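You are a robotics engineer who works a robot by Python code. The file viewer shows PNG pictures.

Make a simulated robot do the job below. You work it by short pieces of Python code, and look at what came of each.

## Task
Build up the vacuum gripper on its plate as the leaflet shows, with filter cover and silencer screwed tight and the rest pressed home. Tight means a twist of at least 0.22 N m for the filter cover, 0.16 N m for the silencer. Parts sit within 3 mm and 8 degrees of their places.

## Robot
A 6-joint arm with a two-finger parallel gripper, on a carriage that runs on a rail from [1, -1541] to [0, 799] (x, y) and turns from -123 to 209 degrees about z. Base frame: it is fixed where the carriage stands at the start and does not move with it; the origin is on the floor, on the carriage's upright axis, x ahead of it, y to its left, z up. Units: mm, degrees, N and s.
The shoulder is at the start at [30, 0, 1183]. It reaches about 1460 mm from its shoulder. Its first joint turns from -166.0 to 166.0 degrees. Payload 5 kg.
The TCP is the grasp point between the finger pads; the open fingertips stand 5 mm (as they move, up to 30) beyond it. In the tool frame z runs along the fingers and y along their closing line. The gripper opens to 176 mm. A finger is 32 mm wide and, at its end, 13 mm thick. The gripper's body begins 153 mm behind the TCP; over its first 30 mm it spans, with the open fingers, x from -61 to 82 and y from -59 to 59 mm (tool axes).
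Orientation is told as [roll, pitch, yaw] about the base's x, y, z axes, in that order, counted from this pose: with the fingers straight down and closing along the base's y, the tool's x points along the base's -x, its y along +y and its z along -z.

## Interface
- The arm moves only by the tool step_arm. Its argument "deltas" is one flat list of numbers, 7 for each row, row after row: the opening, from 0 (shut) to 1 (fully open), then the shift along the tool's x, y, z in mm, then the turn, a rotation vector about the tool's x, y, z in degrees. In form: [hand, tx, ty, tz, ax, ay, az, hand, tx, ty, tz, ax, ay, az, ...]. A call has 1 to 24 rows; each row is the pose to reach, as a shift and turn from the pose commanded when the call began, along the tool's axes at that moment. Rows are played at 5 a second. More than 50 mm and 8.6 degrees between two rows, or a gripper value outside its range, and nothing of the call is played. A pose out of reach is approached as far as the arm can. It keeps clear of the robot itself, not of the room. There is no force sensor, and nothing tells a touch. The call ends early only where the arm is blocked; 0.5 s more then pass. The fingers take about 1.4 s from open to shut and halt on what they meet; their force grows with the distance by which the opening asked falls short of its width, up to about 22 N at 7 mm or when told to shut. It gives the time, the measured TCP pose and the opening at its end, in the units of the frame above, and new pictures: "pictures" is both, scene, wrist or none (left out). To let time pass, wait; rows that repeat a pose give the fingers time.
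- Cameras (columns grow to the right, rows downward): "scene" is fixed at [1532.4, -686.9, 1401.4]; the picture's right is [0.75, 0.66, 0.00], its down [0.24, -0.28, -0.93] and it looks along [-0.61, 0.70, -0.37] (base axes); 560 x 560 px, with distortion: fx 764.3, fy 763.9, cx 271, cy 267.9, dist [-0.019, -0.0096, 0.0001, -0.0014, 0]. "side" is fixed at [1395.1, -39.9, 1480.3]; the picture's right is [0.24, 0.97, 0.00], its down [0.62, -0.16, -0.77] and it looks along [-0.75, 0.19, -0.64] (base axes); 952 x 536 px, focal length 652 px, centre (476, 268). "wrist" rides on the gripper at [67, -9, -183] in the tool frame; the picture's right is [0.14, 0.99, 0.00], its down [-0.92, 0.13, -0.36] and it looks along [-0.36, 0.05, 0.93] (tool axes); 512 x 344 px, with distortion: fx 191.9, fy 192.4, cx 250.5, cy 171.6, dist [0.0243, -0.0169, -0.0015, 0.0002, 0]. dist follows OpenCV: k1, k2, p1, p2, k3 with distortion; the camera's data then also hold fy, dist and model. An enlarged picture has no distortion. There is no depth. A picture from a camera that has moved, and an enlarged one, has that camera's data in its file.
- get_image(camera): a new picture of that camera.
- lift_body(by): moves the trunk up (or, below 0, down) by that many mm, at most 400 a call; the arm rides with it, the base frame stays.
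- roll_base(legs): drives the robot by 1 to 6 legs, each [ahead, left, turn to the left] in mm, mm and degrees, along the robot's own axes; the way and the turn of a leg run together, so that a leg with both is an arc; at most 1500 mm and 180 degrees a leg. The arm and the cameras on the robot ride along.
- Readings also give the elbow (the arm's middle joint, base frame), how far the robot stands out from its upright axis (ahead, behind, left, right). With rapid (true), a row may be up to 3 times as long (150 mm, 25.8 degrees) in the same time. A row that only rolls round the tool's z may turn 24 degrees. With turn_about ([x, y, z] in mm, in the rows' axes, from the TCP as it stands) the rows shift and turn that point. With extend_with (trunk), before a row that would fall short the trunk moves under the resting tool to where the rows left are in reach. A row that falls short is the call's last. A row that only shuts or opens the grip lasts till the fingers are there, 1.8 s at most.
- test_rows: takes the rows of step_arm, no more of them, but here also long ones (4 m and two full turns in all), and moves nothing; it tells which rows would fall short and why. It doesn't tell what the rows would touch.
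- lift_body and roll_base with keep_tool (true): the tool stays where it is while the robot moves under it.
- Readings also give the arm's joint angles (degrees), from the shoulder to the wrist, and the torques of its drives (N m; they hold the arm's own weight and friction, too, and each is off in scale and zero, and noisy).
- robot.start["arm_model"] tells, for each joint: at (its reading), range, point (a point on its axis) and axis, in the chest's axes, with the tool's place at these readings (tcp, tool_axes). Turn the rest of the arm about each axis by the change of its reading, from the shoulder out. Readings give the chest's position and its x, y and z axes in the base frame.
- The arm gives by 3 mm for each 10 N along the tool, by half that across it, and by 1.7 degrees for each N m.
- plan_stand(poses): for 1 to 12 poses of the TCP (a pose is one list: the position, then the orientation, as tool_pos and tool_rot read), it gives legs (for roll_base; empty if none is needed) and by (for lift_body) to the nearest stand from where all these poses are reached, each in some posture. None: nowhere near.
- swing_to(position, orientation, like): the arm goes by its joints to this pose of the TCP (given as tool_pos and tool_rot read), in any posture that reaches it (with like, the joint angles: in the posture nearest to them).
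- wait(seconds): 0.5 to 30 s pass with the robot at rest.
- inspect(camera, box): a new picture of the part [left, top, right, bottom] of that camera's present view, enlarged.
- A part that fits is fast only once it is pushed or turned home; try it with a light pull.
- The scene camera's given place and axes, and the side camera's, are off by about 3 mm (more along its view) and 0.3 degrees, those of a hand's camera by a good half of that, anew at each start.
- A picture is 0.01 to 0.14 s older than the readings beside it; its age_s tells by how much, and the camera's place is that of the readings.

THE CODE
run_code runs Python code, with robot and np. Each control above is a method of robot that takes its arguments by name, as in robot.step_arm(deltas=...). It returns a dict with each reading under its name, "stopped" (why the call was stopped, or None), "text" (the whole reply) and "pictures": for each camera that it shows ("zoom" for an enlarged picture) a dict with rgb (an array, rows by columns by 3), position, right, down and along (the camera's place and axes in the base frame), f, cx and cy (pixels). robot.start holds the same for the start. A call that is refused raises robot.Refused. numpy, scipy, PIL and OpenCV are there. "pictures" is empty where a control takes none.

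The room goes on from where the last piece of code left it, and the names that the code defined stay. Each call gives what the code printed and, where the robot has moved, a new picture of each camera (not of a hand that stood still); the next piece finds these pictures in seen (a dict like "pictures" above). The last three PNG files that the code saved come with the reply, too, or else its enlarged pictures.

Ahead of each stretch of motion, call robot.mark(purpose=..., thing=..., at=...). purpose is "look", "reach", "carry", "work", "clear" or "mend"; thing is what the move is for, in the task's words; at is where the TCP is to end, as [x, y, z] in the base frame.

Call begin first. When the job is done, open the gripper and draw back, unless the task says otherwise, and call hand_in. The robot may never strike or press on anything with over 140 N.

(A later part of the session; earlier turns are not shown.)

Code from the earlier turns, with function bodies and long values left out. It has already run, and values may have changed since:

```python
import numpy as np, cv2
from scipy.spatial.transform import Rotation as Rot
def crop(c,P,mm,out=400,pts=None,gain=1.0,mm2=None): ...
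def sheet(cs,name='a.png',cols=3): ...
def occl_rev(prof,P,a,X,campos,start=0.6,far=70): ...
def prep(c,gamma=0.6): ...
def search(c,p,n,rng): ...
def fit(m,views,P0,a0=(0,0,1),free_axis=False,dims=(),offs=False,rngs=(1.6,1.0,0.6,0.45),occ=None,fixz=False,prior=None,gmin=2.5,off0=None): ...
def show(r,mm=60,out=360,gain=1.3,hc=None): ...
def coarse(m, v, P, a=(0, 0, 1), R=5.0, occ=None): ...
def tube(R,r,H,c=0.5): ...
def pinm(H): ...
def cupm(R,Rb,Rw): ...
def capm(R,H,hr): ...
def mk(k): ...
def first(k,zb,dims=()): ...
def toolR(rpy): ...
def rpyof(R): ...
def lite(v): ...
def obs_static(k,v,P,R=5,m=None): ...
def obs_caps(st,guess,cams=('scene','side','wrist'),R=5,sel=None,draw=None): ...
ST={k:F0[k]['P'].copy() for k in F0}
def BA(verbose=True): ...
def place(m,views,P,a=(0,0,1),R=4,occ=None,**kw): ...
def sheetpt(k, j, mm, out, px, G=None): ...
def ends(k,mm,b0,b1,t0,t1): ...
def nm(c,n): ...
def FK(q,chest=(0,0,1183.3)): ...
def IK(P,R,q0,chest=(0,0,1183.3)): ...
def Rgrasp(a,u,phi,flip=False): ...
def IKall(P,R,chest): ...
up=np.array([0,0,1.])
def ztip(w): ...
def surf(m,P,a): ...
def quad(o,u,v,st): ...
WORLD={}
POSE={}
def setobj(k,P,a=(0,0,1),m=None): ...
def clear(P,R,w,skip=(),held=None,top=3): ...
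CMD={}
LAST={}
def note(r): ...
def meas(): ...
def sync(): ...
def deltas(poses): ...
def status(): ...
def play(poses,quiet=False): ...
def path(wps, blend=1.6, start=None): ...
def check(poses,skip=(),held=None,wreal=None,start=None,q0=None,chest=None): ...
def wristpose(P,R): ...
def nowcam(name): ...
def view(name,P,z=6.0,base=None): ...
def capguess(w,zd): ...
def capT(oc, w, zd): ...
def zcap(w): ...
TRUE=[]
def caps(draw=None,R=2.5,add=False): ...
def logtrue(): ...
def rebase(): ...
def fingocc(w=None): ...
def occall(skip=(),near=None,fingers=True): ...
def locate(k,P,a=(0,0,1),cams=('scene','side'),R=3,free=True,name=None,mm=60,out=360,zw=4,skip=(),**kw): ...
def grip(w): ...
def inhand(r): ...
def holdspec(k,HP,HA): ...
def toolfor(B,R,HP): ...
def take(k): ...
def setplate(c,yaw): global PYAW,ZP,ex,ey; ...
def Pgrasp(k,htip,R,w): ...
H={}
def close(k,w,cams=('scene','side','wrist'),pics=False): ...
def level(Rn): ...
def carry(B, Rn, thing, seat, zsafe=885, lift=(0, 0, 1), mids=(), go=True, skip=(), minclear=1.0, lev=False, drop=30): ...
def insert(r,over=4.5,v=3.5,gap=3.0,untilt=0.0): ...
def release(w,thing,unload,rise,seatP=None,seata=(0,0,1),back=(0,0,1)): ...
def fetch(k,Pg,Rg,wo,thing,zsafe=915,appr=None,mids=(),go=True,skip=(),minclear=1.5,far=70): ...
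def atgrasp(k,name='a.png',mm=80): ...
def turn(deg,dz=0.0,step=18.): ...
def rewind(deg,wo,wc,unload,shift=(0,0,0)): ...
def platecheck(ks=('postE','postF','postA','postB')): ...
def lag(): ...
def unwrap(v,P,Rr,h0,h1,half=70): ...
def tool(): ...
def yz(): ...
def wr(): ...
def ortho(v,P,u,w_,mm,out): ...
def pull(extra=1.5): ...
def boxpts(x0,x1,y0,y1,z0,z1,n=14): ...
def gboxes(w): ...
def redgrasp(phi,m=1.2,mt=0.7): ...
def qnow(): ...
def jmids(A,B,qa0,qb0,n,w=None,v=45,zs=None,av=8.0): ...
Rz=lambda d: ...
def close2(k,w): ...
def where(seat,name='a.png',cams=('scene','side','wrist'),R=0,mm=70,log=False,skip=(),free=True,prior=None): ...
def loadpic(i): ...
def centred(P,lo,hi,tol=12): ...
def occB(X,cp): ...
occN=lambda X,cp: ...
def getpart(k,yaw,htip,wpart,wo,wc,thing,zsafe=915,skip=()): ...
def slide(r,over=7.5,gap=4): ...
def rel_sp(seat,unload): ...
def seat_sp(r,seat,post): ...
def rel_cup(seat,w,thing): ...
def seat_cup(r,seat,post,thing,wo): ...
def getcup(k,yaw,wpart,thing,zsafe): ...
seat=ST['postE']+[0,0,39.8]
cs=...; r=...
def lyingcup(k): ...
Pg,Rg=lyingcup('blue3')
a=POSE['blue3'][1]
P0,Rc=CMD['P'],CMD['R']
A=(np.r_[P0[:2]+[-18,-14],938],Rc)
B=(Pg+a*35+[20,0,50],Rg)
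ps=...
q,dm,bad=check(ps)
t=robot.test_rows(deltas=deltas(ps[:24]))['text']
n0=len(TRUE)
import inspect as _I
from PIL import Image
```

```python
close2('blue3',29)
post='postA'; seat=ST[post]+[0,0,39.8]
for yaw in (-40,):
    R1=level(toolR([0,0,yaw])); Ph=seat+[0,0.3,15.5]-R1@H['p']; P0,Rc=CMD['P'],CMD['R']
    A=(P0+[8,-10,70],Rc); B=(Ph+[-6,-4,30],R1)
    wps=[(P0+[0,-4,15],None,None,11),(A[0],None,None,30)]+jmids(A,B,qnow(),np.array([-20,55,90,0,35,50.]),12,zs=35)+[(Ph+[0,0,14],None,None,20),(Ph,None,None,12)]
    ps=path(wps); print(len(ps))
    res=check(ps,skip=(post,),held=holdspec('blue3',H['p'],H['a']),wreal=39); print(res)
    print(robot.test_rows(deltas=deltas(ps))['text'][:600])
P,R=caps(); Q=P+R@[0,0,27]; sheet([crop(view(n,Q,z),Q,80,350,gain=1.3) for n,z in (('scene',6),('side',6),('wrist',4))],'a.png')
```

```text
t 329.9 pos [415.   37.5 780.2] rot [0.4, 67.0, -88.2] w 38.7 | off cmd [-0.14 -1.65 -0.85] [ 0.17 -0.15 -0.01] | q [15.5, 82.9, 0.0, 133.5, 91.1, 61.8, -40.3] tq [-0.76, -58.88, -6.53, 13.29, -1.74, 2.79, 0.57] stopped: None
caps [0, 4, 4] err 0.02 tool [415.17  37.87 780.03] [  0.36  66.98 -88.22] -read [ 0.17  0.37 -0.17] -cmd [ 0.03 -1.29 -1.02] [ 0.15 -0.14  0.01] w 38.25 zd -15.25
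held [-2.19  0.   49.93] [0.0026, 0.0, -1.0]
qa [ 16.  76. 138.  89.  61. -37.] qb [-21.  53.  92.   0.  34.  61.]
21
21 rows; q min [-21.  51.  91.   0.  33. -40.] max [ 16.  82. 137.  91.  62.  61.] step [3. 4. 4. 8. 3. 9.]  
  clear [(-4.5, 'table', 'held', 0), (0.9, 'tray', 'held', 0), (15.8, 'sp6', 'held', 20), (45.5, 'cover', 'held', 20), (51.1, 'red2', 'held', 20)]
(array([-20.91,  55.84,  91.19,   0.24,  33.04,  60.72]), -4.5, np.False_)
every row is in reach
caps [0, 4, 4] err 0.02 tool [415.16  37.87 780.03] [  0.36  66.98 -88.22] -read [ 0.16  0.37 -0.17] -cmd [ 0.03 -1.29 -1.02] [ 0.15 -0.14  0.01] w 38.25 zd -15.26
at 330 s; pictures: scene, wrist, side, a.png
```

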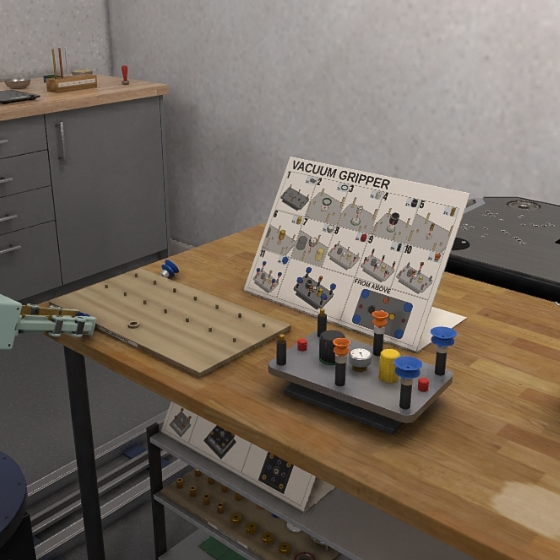

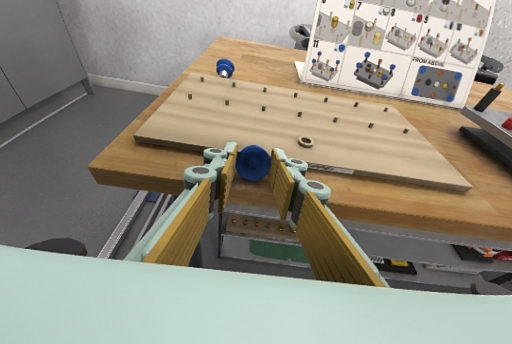

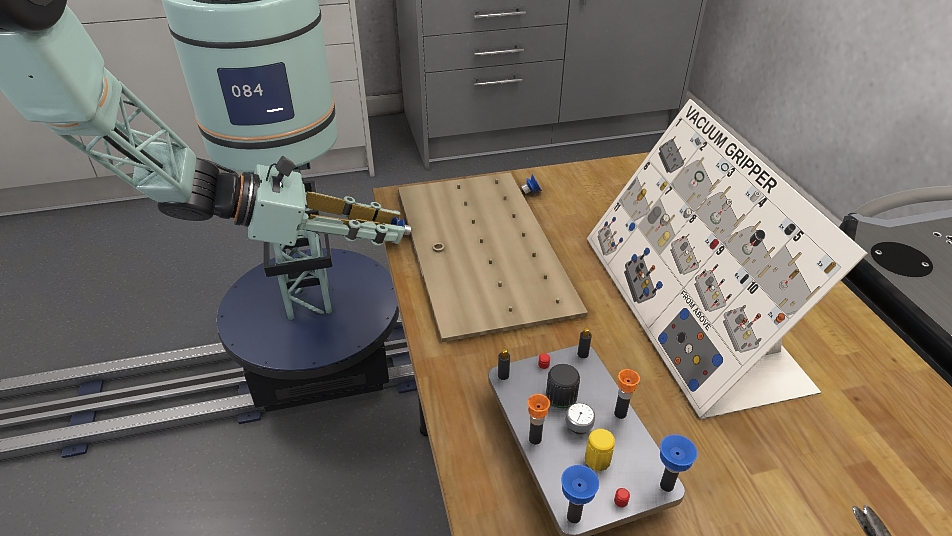

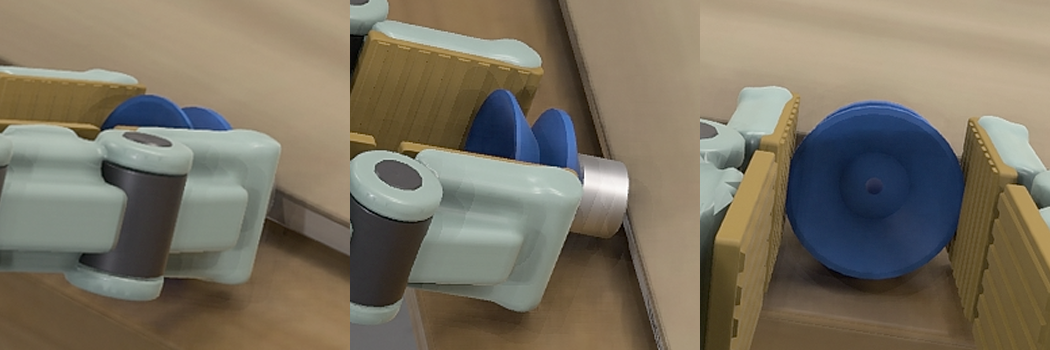

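```python
robot.mark(purpose='carry',thing='large suction cup',at=np.round(Ph-[0,0,15.5],1).tolist())
play(ps)
r=where(seat,log=True,mm=75,R=2)
print(r['a'],r['hp'],r['ha'])
```

```text
t 334.6 pos [829.8 147.1 904.8] rot [0.1, 0.2, -40.0] w 38.7 | off cmd [-0.25 -0.48  0.37] [ 0.11 -0.02 -0.  ] | q [-20.8, 55.8, 0.0, 91.1, 0.6, 33.3, 60.3] tq [-0.49, -76.09, -6.76, -14.74, 0.06, 0.39, 0.93] stopped: None
caps [4, 4, 4] err 0.05 tool [829.93 146.3  904.67] [  0.02   0.26 -39.97] -read [ 0.13 -0.8  -0.13] -cmd [-0.12 -1.29  0.24] [0.09 0.08 0.03] w 38.20 zd -15.26
blue3 at [831.26 145.54 854.76] tilt [-0.23 -0.57] [(230, 0.08), (121, 0.07), (94, 0.08)]
in hand [-1.73  0.26 49.9 ] [0.0013, -0.0099, -1.0]
from seat [-0.37 -0.42 15.77] by hand [-0.18 -0.91 15.74]
[-0.   -0.01  1.  ] [-1.73  0.26 49.9 ] [ 0.   -0.01 -1.  ]
at 335 s; pictures: scene, wrist, side, a.png
```

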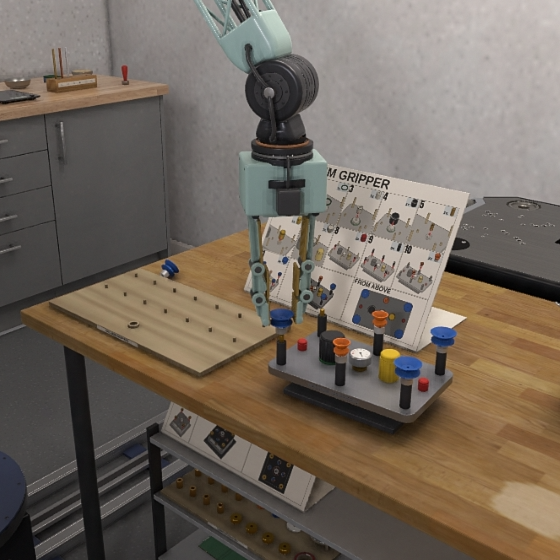

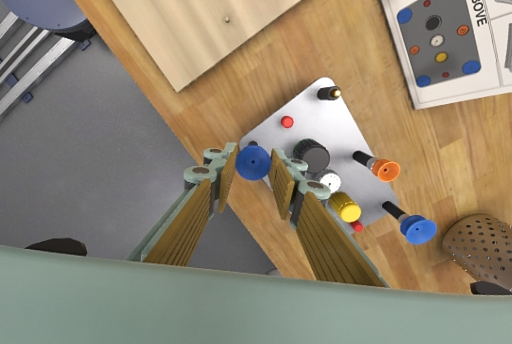

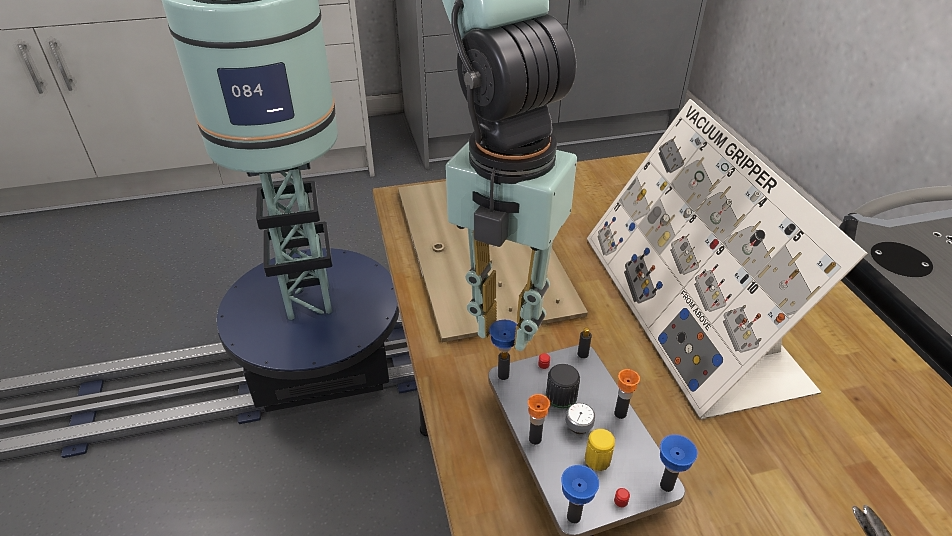

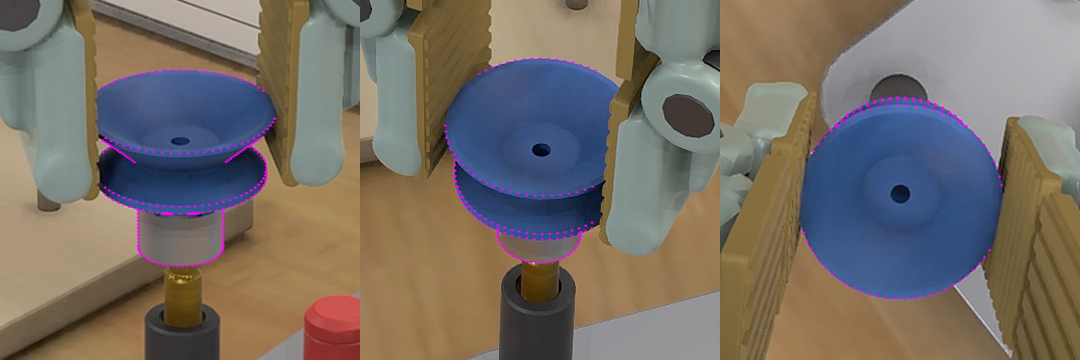

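```python
seat_cup(r,seat,post,'large suction cup',52)
```

```text
t 336.6 pos [830.8 147.5 888. ] rot [-0.4, -0.2, -40.1] w 38.7 | off cmd [ 0.18 -1.    5.34] [ 0.04 -0.24 -0.1 ] | q [-21.1, 57.2, 0.0, 90.5, -0.7, 32.7, 61.7] tq [-3.65, -64.44, -6.79, -9.87, 0.95, -0.38, 0.78] stopped: None
caps [4, 4, 4] err 0.03 tool [830.66 147.57 888.27] [ -0.46  -0.2  -39.98] -read [-0.14  0.07  0.27] -cmd [ 0.04 -0.93  5.61] [-0.01 -0.21  0.02] w 38.19 zd -15.26
blue3 at [831.58 146.03 839.27] tilt [0.41 0.47] [(198, 0.07), (119, 0.09), (95, 0.07)]
in hand [-1.52 -0.2  49.01] [-0.0037, 0.0029, -1.0]
from seat [-0.04  0.07  0.27] by hand [ 0.41  0.27 -0.62]
t 337.2 pos [830.7 147.3 887.8] rot [-0.4, -0.2, -39.9] w 38.7 | off cmd [ 0.08 -1.2  -2.47] [ 0.04 -0.24  0.1 ] | q [-21.1, 57.1, 0.0, 90.6, -0.7, 32.7, 61.6] tq [-2.2, -80.27, -7.14, -17.07, 0.71, 0.02, 0.84] stopped: None
caps [4, 4, 4] err 0.03 tool [830.47 147.34 888.07] [ -0.53  -0.18 -39.91] -read [-0.23  0.04  0.27] -cmd [-0.15 -1.15 -2.2 ] [-0.05 -0.14  0.09] w 38.16 zd -15.24
tool rose by -0.201615302823825
t 338.9 pos [831.  148.3 916.5] rot [-0.4, -0.2, -39.9] w 52.2 | off cmd [ 0.38 -0.2   0.23] [ 0.04 -0.24  0.1 ] | q [-21.1, 55.2, 0.0, 90.8, -0.6, 34.4, 61.6] tq [-2.28, -75.71, -7.53, -15.65, 0.52, 0.37, 0.7] stopped: None
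blue3 at [831.6  146.05 839.25] tilt [ 0.15 -0.12] [(225, 0.07), (164, 0.09)]
seated [-0.02  0.08  0.26]
at 339 s; pictures: scene, wrist, side, b.png
```

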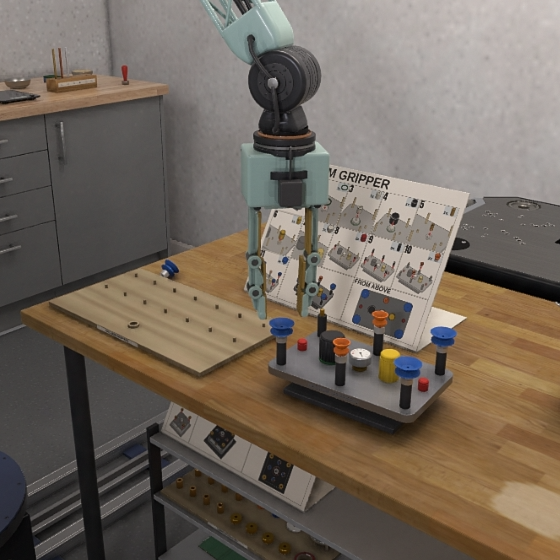

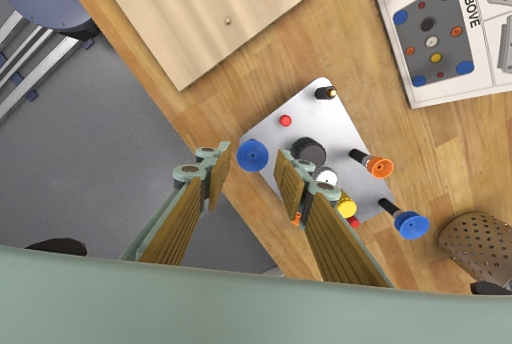

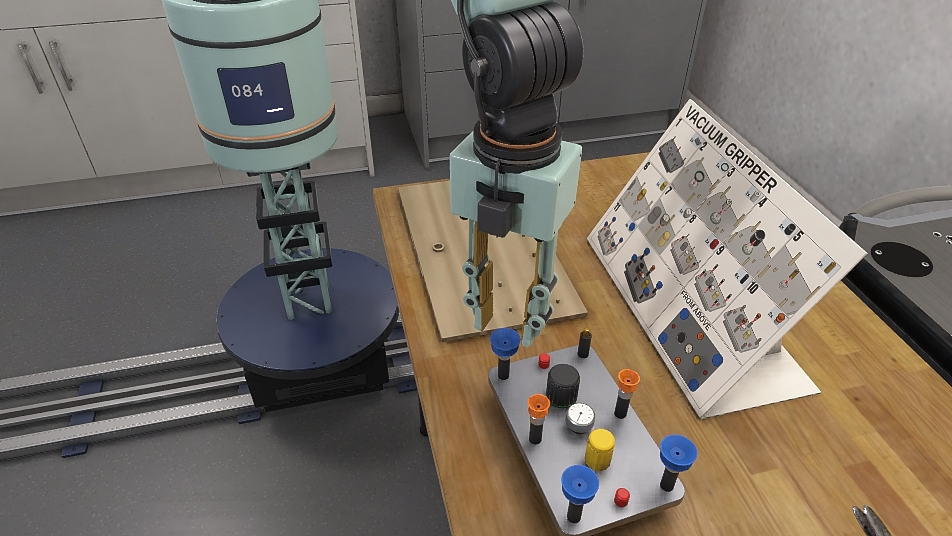

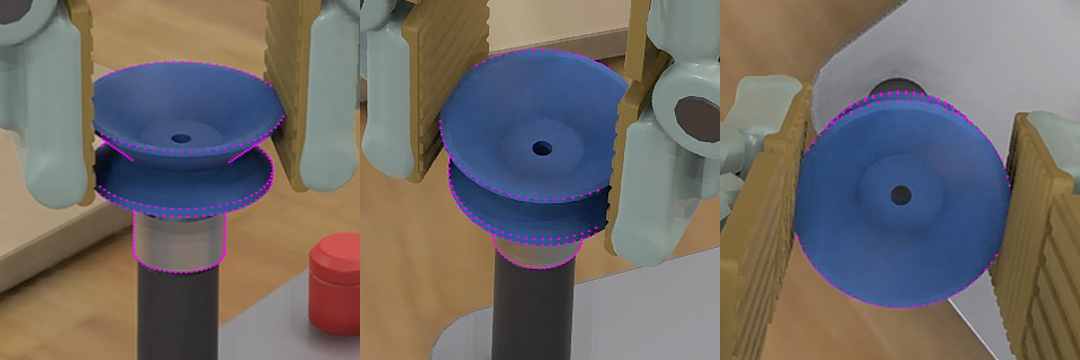

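```python
print(POSE['blue4'])
r4=locate('blue4',*POSE['blue4'],cams=('scene','side'),R=1,name='a.png',mm=80,out=400)
print(r4['P'],r4['a'])
Pg,Rg=lyingcup('blue4'); print(Pg,Rg.round(3))
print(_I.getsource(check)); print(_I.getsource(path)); print(WORLD.keys())
print(qnow(), LAST['chest position'], LAST['text'][:1200])
```

```text
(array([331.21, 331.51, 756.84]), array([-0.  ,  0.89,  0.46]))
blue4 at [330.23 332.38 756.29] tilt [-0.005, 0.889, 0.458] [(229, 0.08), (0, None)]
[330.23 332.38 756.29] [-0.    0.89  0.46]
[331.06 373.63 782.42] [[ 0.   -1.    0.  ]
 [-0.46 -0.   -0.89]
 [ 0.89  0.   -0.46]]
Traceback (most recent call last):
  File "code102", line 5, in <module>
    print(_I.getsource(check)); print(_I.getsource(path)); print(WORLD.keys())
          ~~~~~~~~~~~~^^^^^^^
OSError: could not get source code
at 339 s; pictures: a.png
```

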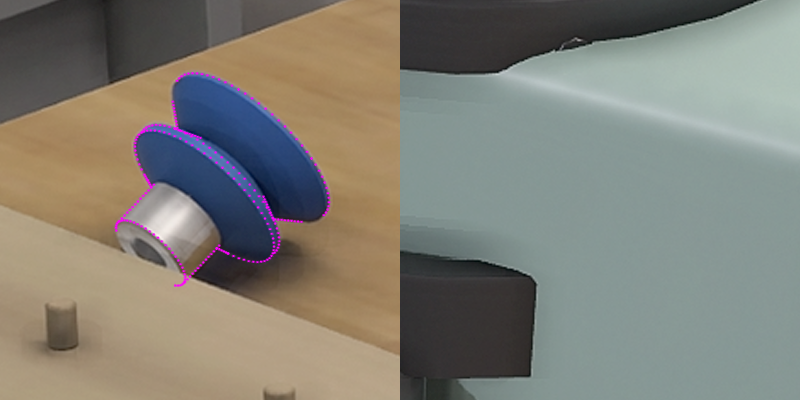

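```python
print(list(WORLD.keys())); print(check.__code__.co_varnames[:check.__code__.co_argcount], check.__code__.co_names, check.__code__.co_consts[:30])
print(qnow(), LAST['chest position']); print(LAST['text'][:900])
ch=np.array(LAST['chest position'])
qg,e=IK(Pg,Rg,np.array([-70,81,74,-18,86,-8.]),ch); print(qg,e)
out=FK(qg,ch); print(out[2])
print({k:WORLD[k] for k in WORLD if k in ('leaflet','table','tray')})
Image.fromarray(seen['scene']['rgb']).save('a.png')
```

```text
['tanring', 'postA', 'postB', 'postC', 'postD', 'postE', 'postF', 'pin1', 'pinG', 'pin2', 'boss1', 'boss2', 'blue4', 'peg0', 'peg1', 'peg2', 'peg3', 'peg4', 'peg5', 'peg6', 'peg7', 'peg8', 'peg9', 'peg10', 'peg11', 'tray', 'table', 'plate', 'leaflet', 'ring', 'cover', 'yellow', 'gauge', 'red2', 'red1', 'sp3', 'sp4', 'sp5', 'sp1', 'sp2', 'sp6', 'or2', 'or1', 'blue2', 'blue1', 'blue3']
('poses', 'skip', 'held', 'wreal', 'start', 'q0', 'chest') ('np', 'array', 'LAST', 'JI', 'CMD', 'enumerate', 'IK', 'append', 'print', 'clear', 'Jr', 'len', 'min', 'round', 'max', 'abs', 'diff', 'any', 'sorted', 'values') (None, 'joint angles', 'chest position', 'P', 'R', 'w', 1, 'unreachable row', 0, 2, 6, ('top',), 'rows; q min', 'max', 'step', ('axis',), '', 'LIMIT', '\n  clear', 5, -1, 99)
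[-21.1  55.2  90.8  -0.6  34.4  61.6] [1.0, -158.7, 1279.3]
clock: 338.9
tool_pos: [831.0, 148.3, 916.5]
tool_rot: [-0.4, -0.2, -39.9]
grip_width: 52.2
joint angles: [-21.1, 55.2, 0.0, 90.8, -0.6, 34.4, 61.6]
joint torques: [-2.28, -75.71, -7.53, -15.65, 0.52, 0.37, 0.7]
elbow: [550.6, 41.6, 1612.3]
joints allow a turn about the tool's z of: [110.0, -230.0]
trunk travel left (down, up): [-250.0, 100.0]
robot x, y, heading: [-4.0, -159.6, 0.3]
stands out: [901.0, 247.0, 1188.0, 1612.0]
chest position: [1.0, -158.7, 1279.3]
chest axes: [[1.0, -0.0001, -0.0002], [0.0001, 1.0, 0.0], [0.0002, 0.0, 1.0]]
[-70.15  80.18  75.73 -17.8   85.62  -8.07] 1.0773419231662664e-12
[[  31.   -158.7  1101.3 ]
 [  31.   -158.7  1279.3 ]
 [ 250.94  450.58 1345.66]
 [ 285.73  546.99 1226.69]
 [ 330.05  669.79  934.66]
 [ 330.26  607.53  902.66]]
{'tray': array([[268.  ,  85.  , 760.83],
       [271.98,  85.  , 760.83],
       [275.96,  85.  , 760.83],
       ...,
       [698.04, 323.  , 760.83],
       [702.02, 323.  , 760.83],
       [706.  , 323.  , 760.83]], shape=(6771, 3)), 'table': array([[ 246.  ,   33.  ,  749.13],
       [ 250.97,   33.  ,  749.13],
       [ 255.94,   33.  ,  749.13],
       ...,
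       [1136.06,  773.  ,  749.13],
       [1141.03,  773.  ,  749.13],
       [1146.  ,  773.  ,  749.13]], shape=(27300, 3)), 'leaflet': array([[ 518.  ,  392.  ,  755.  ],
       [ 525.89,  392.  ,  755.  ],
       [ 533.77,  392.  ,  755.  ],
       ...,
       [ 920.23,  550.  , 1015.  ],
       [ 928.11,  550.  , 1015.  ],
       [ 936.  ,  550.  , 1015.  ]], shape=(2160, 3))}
at 339 s; pictures: a.png
```

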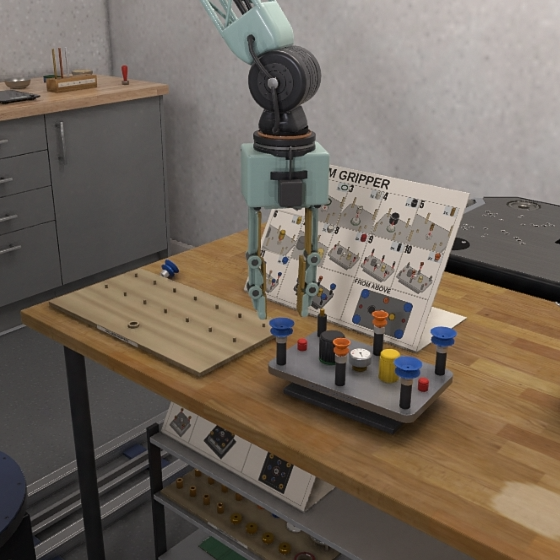

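```python
from scipy.interpolate import CubicSpline, PchipInterpolator
from scipy.spatial import cKDTree
LT=cKDTree(WORLD['leaflet'])
def armclear(ps,q0):
    q=q0.copy(); ch=np.array(LAST['chest position']); out=[]
    for p in ps:
        q,e=IK(p[0],p[1],q,ch); J=FK(q,ch)[2]
        pts=np.vstack([np.linspace(J[2],J[3],8),np.linspace(J[3],J[4],12),np.linspace(J[4],p[0]-p[1][:,2]*153,8)])
        out.append(LT.query(pts)[0].min())
    return np.round(out)
Rx=lambda d: Rot.from_euler('x',d,degrees=True).as_matrix()
th=np.degrees(np.arccos(-Rg[2,2])); print(th, np.abs(Rx(-th)@toolR([0,0,90])-Rg).max())
P0,R0=CMD['P'].copy(),CMD['R'].copy()
Pp=Pg-Rg[:,2]*40+[0,0,10]
S=[0,.1,.3,.55,.8,1]
pos=PchipInterpolator(S,np.array([P0,P0+[-35,4,22],[660,180,950],[470,250,930],[360,360,870],Pp]))
tilt=PchipInterpolator(S,[0,0.5,5,20,44,th]); yaw=PchipInterpolator(S,[-40,-28,2,38,70,90])
n=19; wps=[]
for i in range(1,n+1):
    s=i/n; wps.append((pos(s),Rx(-float(tilt(s)))@toolR([0,0,float(yaw(s))]) if i<n else Rg,52+2*s,49.5,8.5))
wps+=[(Pg-Rg[:,2]*16+[0,0,3],Rg,54,25),(Pg+[0,1.0,0.8],Rg,54,9)]
ps=path(wps); print(len(ps)); print(check(ps)); print(armclear(ps,qnow()))
print([round(float(np.degrees(Rot.from_matrix(a[1].T@b[1]).magnitude())),1) for a,b in zip(ps,ps[1:])])
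print([round(float(np.linalg.norm(a[0]-b[0]))) for a,b in zip(ps,ps[1:])])
if len(ps)<=24: print(robot.test_rows(deltas=deltas(ps))['text'][:500])
Image.fromarray(np.zeros((8,8,3),np.uint8)).save('a.png')
```

```text
62.7949173366557 0.0034321943426030947
30
30 rows; q min [-71.  46.  72. -23.  27.  -9.] max [-21.  80. 117.  -0.  90.  93.] step [5. 5. 7. 4. 8. 8.]  
  clear [(6.3, 'table', 'finger', 29), (7.1, 'blue4', 'finger', 27), (17.2, 'blue3', 'finger', 0), (26.3, 'tray', 'finger', 29), (43.9, 'postA', 'finger', 0)]
(array([-70.17,  80.16,  75.62, -17.78,  85.75,  -8.1 ]), 6.3, np.False_)
[371. 372. 374. 375. 376. 376. 370. 361. 350. 334. 314. 289. 263. 238. 213. 190. 170. 162. 166. 176. 186. 190. 191. 193. 195. 197. 197. 195. 194. 194.]
[7.4, 8.5, 8.5, 3.1, 6.2, 8.4, 8.4, 8.4, 8.4, 8.4, 8.4, 8.4, 8.4, 8.4, 8.4, 8.4, 8.4, 8.4, 8.4, 8.1, 8.2, 8.5, 8.5, 8.5, 7.6, 3.0, 0.0, 0.0, 0.0]
[5, 5, 5, 13, 28, 36, 40, 42, 44, 46, 46, 43, 39, 38, 38, 36, 33, 28, 26, 20, 7, 4, 4, 4, 5, 15, 16, 8, 3]
at 339 s; pictures: a.png
```

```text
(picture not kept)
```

```python
import types,dis
def gl(co):
    s={i.argval for i in dis.get_instructions(co) if i.opname in('LOAD_GLOBAL','LOAD_NAME')}
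    for c in co.co_consts:
        if isinstance(c,types.CodeType): s|=gl(c)
    return s
mine={'R0','S','pos','tilt','yaw','th','n','Rx','LT','P0','Pp','out','ch','e','qg','r4','post','seat','n0','A','B','Rc','R1','Ph','res','Q','P','R','f','i','s','wps','r'}
for k,v in list(globals().items()):
    if isinstance(v,types.FunctionType) and v.__globals__ is globals():
        h=gl(v.__code__)&mine
        if h: print(k,h)
Image.fromarray(np.zeros((8,8,3),np.uint8)).save('a.png')
```

```text
toolR {'R0'}
rpyof {'R0'}
yz {'seat'}
armclear {'LT'}
at 339 s; pictures: a.png
```

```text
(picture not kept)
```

```python
R0=np.diag([-1.,1,-1])
print(np.degrees(Rot.from_matrix(toolR(LAST['tool_rot']).T@CMD['R']).magnitude()), rpyof(CMD['R']), rpyof(Rg))
P0=CMD['P'].copy()
S=[0,.1,.3,.55,.8,1]
pos=PchipInterpolator(S,np.array([P0,P0+[-40,4,22],[650,180,950],[470,255,925],[362,365,865],Pp]))
tilt=PchipInterpolator(S,[0,2,10,27,47,th]); yaw=PchipInterpolator(S,[-40,-27,0,33,65,90])
n=19; wps=[]
for i in range(1,n+1):
    s=i/n; wps.append((pos(s),Rx(-float(tilt(s)))@toolR([0,0,float(yaw(s))]) if i<n else Rg,52+2*s,49.5,8.5))
wps+=[(Pg-Rg[:,2]*16+[0,0,3],Rg,54,25),(Pg+[0,1.0,0.8],Rg,54,9)]
ps=path(wps); print(len(ps)); print(check(ps)); print(armclear(ps,qnow()))
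print([round(float(np.degrees(Rot.from_matrix(a[1].T@b[1]).magnitude())),1) for a,b in zip(ps,ps[1:])])
print([round(float(np.linalg.norm(a[0]-b[0]))) for a,b in zip(ps,ps[1:])])
if len(ps)<=24: print(robot.test_rows(deltas=deltas(ps))['text'][:500])
Image.fromarray(np.zeros((8,8,3),np.uint8)).save('a.png')
```

```text
0.26544201989315824 [ -0.59  -0.04 -40.  ] [ 0.   62.79 90.2 ]
22
22 rows; q min [-71.  47.  73. -25.  30.  -9.] max [-21.  80. 113.  -1.  89.  60.] step [5. 4. 6. 4. 6. 7.]  
  clear [(6.3, 'table', 'finger', 21), (7.1, 'blue4', 'finger', 19), (18.7, 'blue3', 'finger', 0), (26.3, 'tray', 'finger', 21), (45.0, 'postA', 'finger', 0)]
(array([-70.17,  80.16,  75.62, -17.78,  85.75,  -8.1 ]), 6.3, np.False_)
[372. 374. 370. 362. 349. 332. 310. 284. 254. 226. 200. 173. 155. 152. 159. 171. 183. 194. 197. 195. 194. 194.]
[7.3, 8.4, 8.4, 8.4, 8.4, 8.4, 8.4, 8.4, 8.4, 8.4, 8.4, 8.4, 8.4, 8.4, 8.4, 8.4, 7.4, 2.8, 0.0, 0.0, 0.0]
[26, 34, 42, 45, 45, 46, 46, 45, 41, 39, 40, 39, 34, 28, 24, 22, 18, 17, 15, 8, 3]
every row is in reach
at 339 s; pictures: scene, wrist, side, a.png
```

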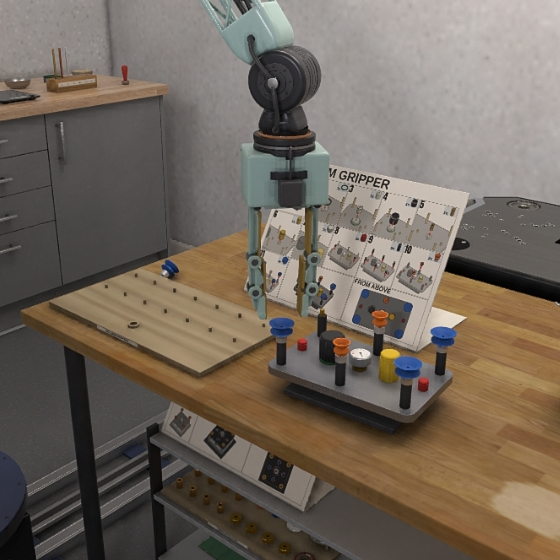

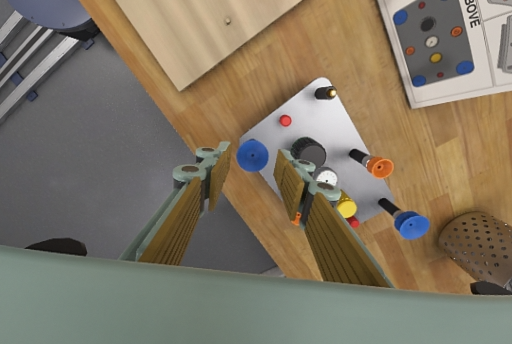

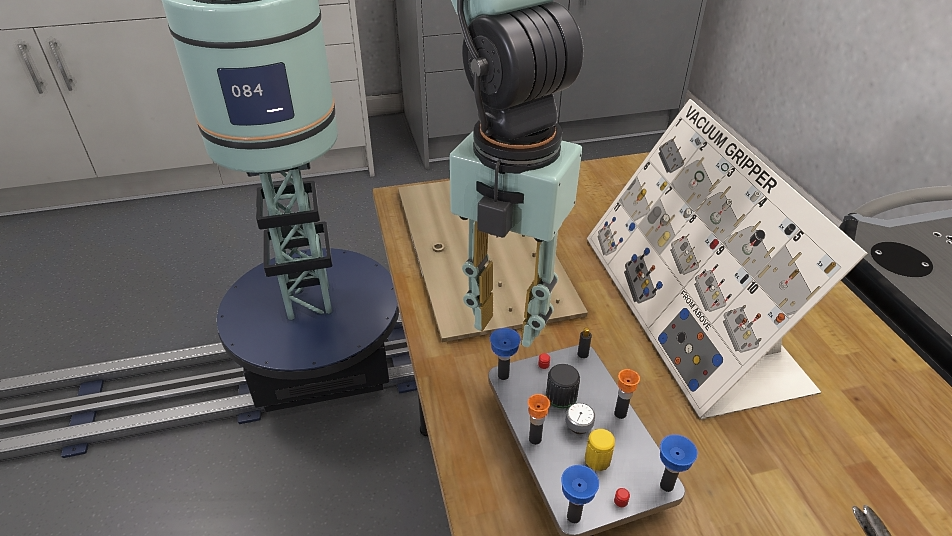

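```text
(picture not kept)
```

```python
robot.mark(purpose='reach',thing='large suction cup',at=np.round(Pg,1).tolist())
play(ps)
n0=len(TRUE)
atgrasp('blue4')
if len(TRUE)>n0: TRUE.pop()
```

```text
t 343.7 pos [330.7 375.1 784.3] rot [0.2, 62.7, 90.3] w 53.5 | off cmd [-0.36  0.47  1.08] [ 0.09  0.09 -0.07] | q [-70.1, 80.2, 0.0, 75.5, -17.8, 85.8, -8.2] tq [-1.79, -79.2, -7.29, -7.99, -0.08, 3.47, 0.63] stopped: None
caps [4, 4, 4] err 0.04 tool [330.58 374.71 782.67] [ 0.24 62.79 90.41] -read [-0.12 -0.39 -1.63] -cmd [-0.49  0.08 -0.55] [ 0.01  0.11 -0.  ] w 53.97 zd -15.05
part in tool [-3.22 -0.53 50.23] [-0.0, 0.001, -1.0]
at 344 s; pictures: scene, wrist, side, a.png
```

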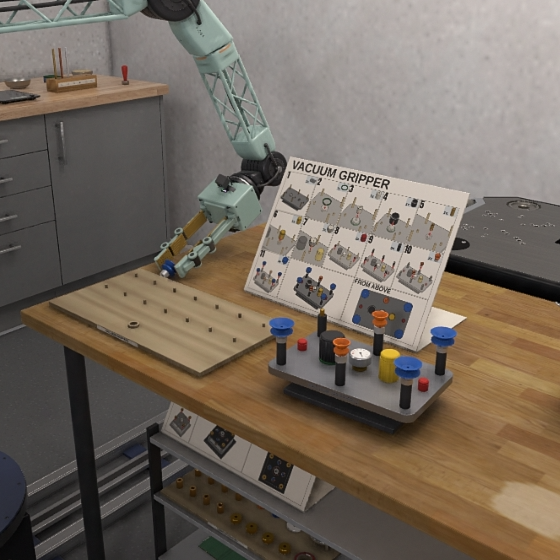

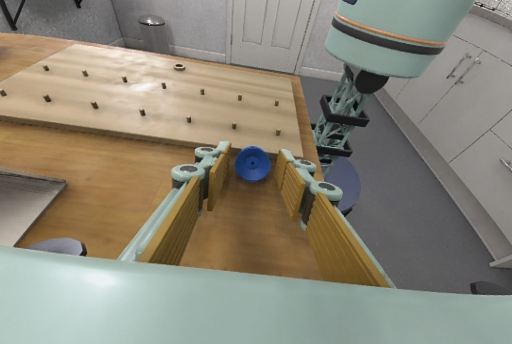

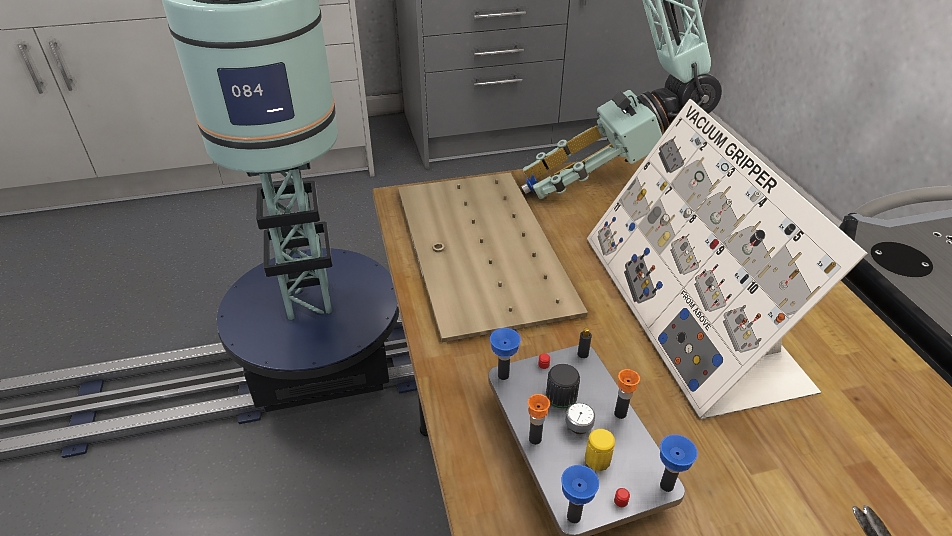

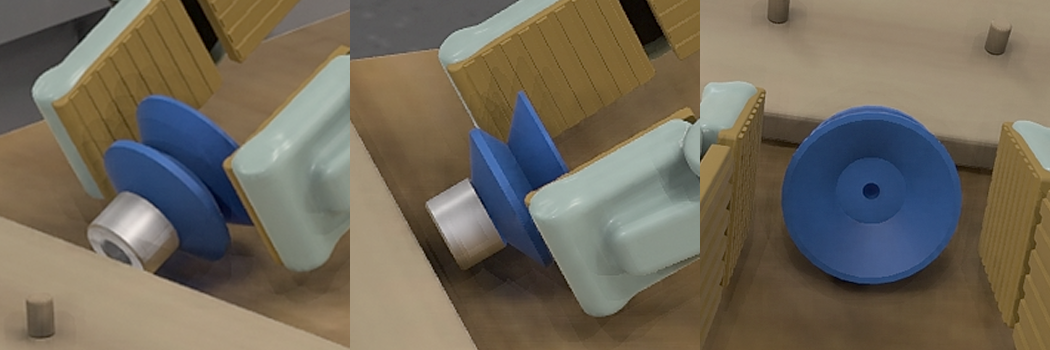

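```python
close2('blue4',29)
post='postB'; seat=ST[post]+[0,0,39.8]
YE=-10
R1=level(toolR([0,0,YE])); Ph=seat+[0,0.8,15.5]-R1@H['p']; P0,Rc=CMD['P'].copy(),CMD['R'].copy()
Pa=P0+[1,2,26]; Pe=Ph+[-5,0,24]
S=[0,.15,.4,.7,.9,1]
pos=PchipInterpolator(S,np.array([Pa,P0+[14,-8,80],[440,290,925],[640,258,958],Ph+[-42,-2,44],Pe]))
tilt=PchipInterpolator(S,[th,53,33,13,3,0]); yaw=PchipInterpolator(S,[90,77,52,20,-1,YE])
n=16; wps=[(Pa,None,None,14)]
for i in range(1,n+1):
    s=i/n; wps.append((pos(s),Rx(-float(tilt(s)))@toolR([0,0,float(yaw(s))]) if i<n else R1,None,49.5,8.5))
wps+=[(Ph+[0,0,10],None,None,18),(Ph,None,None,11)]
ps=path(wps); print(len(ps)); print(check(ps,skip=(post,),held=holdspec('blue4',H['p'],H['a']),wreal=39)); print(armclear(ps,qnow()))
print([round(float(np.degrees(Rot.from_matrix(a[1].T@b[1]).magnitude())),1) for a,b in zip(ps,ps[1:])])
print([round(float(np.linalg.norm(a[0]-b[0]))) for a,b in zip(ps,ps[1:])])
if len(ps)<=24: print(robot.test_rows(deltas=deltas(ps))['text'][:500])
P,R=caps(); Q=P+R@[0,0,27]; sheet([crop(view(n_,Q,z),Q,80,350,gain=1.3) for n_,z in (('scene',6),('side',6),('wrist',4))],'a.png')
```

```text
t 344.5 pos [330.7 375.  784.4] rot [0.2, 62.7, 90.3] w 39.0 | off cmd [-0.36  0.37  1.18] [ 0.09  0.09 -0.07] | q [-70.1, 80.2, 0.0, 75.6, -17.8, 85.7, -8.2] tq [-0.85, -78.2, -5.84, -8.44, -0.2, 3.39, 0.92] stopped: None
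caps [4, 4, 4] err 0.05 tool [330.44 374.68 782.7 ] [ 0.15 62.71 90.32] -read [-0.26 -0.32 -1.7 ] -cmd [-0.62  0.05 -0.53] [ 0.09  0.07 -0.02] w 38.34 zd -15.18
held [-3.18  0.   50.22] [-0.0016, 0.0, -1.0]
20
20 rows; q min [-70.  49.  76. -23.  37.  -8.] max [-28.  80. 108.  -0.  86.  38.] step [4. 5. 6. 4. 7. 6.]  
  clear [(-4.0, 'table', 'held', 0), (7.0, 'tray', 'held', 0), (15.8, 'sp5', 'held', 19), (41.4, 'peg3', 'held', 0), (41.8, 'peg1', 'held', 0)]
(array([-28.41,  57.98,  84.9 ,  -0.09,  37.05,  38.49]), -4.0, np.False_)
[193. 192. 187. 179. 168. 158. 159. 172. 190. 207. 228. 248. 263. 273. 278. 281. 279. 272. 266. 264.]
[0.0, 2.9, 7.3, 8.1, 8.1, 8.1, 8.1, 8.1, 8.1, 8.1, 8.1, 8.1, 8.0, 7.8, 8.0, 7.6, 3.6, 0.1, 0.0]
[12, 19, 27, 27, 31, 37, 38, 37, 40, 45, 47, 47, 47, 47, 45, 37, 23, 12, 3]
every row is in reach
caps [4, 4, 4] err 0.05 tool [330.44 374.68 782.7 ] [ 0.15 62.71 90.32] -read [-0.26 -0.32 -1.7 ] -cmd [-0.62  0.05 -0.53] [ 0.09  0.07 -0.02] w 38.34 zd -15.18
at 345 s; pictures: scene, wrist, side, a.png
```

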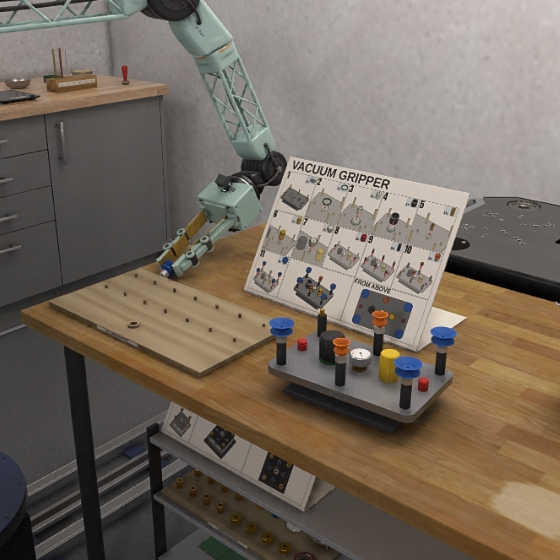

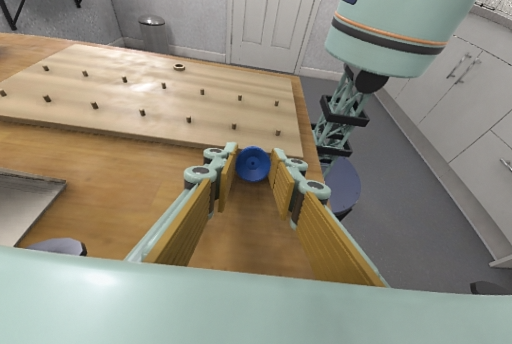

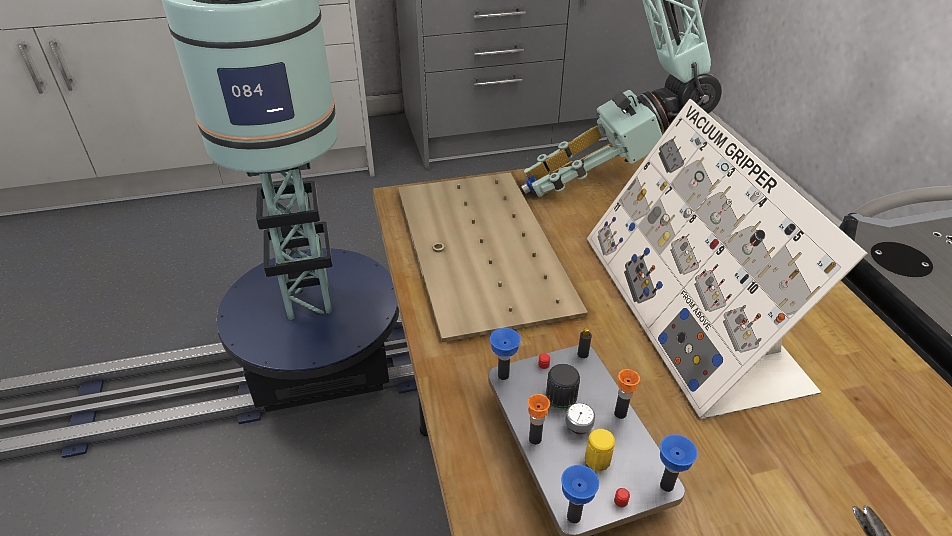

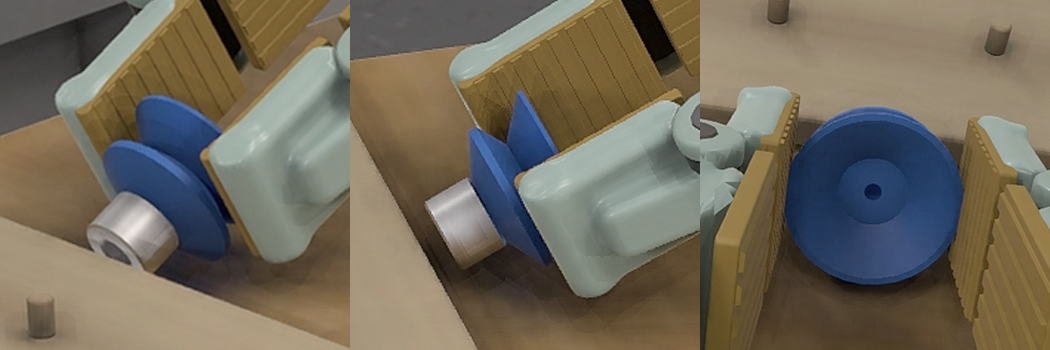

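```python
robot.mark(purpose='carry',thing='large suction cup',at=np.round(Ph-[0,0,15.5],1).tolist())
play(ps)
r=where(seat,log=True,mm=75,R=2)
print(r['a'],r['hp'],r['ha'])
```

```text
t 349.1 pos [817.6 266.7 904.8] rot [0.2, -0.1, -10.3] w 39.0 | off cmd [-0.28 -0.16  0.09] [ 0.19 -0.05 -0.3 ] | q [-28.4, 58.0, 0.0, 85.0, 0.1, 36.8, 38.5] tq [-1.17, -76.67, -5.41, -15.72, 0.15, 0.5, 0.92] stopped: None
caps [4, 4, 4] err 0.03 tool [817.09 266.57 904.14] [  0.19  -0.13 -10.2 ] -read [-0.51 -0.13 -0.66] -cmd [-0.79 -0.3  -0.57] [ 0.18 -0.07 -0.2 ] w 38.22 zd -15.25
blue4 at [820.68 265.98 853.94] tilt [-0.44  0.03] [(166, 0.1), (134, 0.06), (93, 0.1)]
in hand [-3.52 -0.1  50.21] [0.0054, 0.0024, -1.0]
from seat [-0.41  0.49 14.94] by hand [-0.73  0.65 14.93]
[-0.01  0.    1.  ] [-3.52 -0.1  50.21] [ 0.01  0.   -1.  ]
at 349 s; pictures: scene, wrist, side, a.png
```

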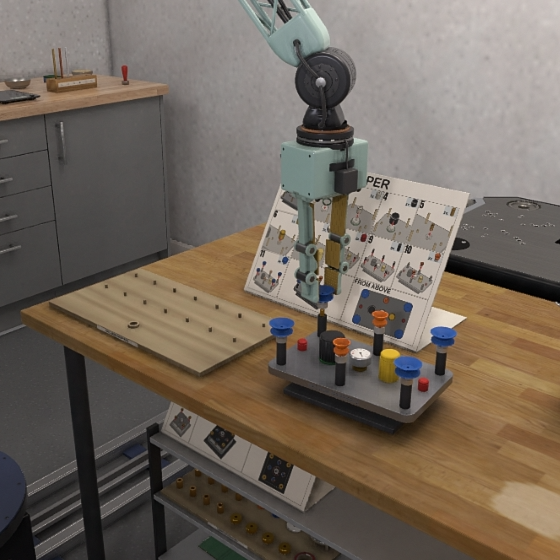

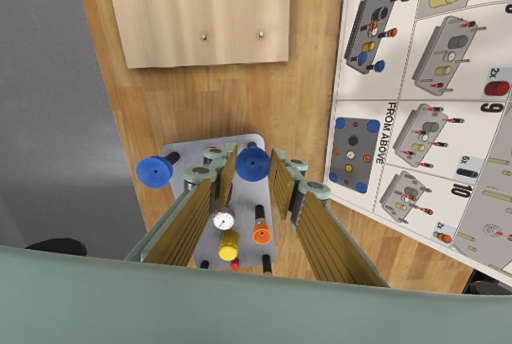

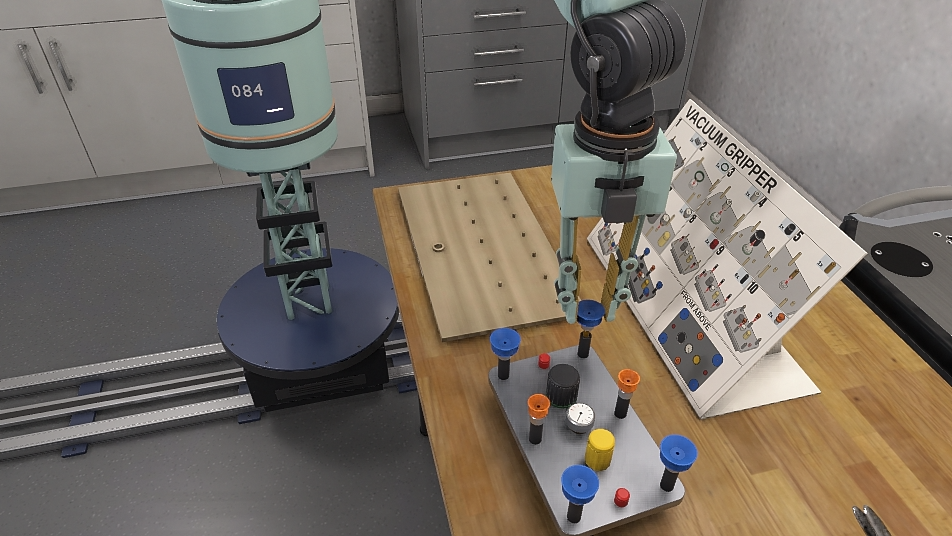

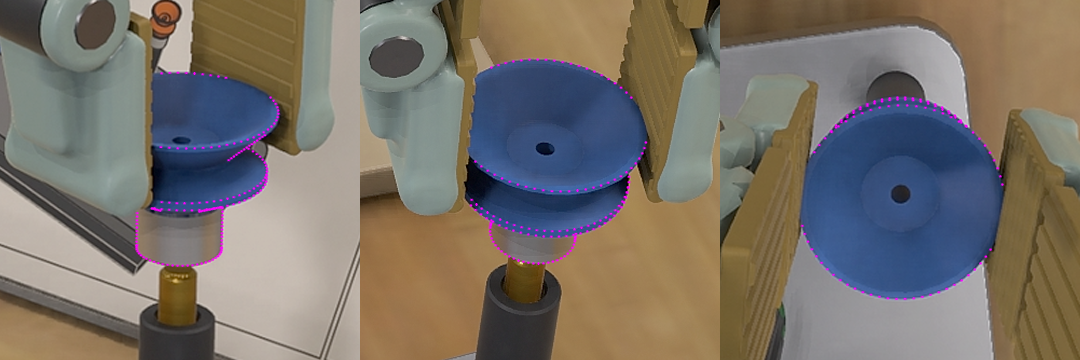

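```python
seat_cup(r,seat,post,'large suction cup',52)
```

```text
t 351.3 pos [817.1 266.7 889.9] rot [-0.2, 0.2, -10.1] w 39.0 | off cmd [-1.57  0.35  6.11] [-0.17 -0.12 -0.1 ] | q [-28.3, 59.2, 0.0, 84.3, 0.1, 36.7, 38.4] tq [0.41, -67.72, -6.13, -10.96, 0.0, -0.2, 0.82] stopped: None
caps [4, 4, 4] err 0.04 tool [817.77 266.11 889.39] [ -0.1    0.2  -10.08] -read [ 0.67 -0.59 -0.51] -cmd [-0.9  -0.24  5.6 ] [-0.08 -0.13 -0.08] w 38.25 zd -15.23
blue4 at [821.04 265.51 839.17] tilt [ 0.   -0.05] [(169, 0.07), (132, 0.06), (92, 0.11)]
in hand [-3.5   0.07 50.21] [0.0033, -0.0027, -1.0]
from seat [-0.04  0.01  0.18] by hand [-0.05 -0.16  0.18]
t 351.9 pos [817.1 266.6 889.9] rot [-0.2, 0.2, -10.1] w 39.0 | off cmd [-1.57  0.25 -1.49] [-0.17 -0.12 -0.1 ] | q [-28.3, 59.1, 0.0, 84.4, 0.1, 36.6, 38.3] tq [2.8, -82.58, -5.5, -16.68, -0.09, 0.91, 0.66] stopped: None
caps [4, 4, 4] err 0.04 tool [817.82 266.05 889.41] [ -0.13   0.17 -10.07] -read [ 0.72 -0.55 -0.49] -cmd [-0.85 -0.31 -1.98] [-0.11 -0.16 -0.07] w 38.25 zd -15.24
tool rose by 0.022136493605557916
t 353.6 pos [819.4 265.6 918.7] rot [-0.1, 0.2, -10.1] w 52.3 | off cmd [ 0.73 -0.75  1.31] [-0.08 -0.13 -0.1 ] | q [-28.3, 57.3, 0.0, 84.6, 0.2, 38.2, 38.2] tq [-1.09, -77.23, -7.12, -15.66, 0.27, 0.55, 0.72] stopped: None
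blue4 at [821.1  265.42 839.27] tilt [-0.01 -0.04] [(255, 0.08), (177, 0.06)]
seated [ 0.01 -0.08  0.28]
at 354 s; pictures: scene, wrist, side, b.png
```

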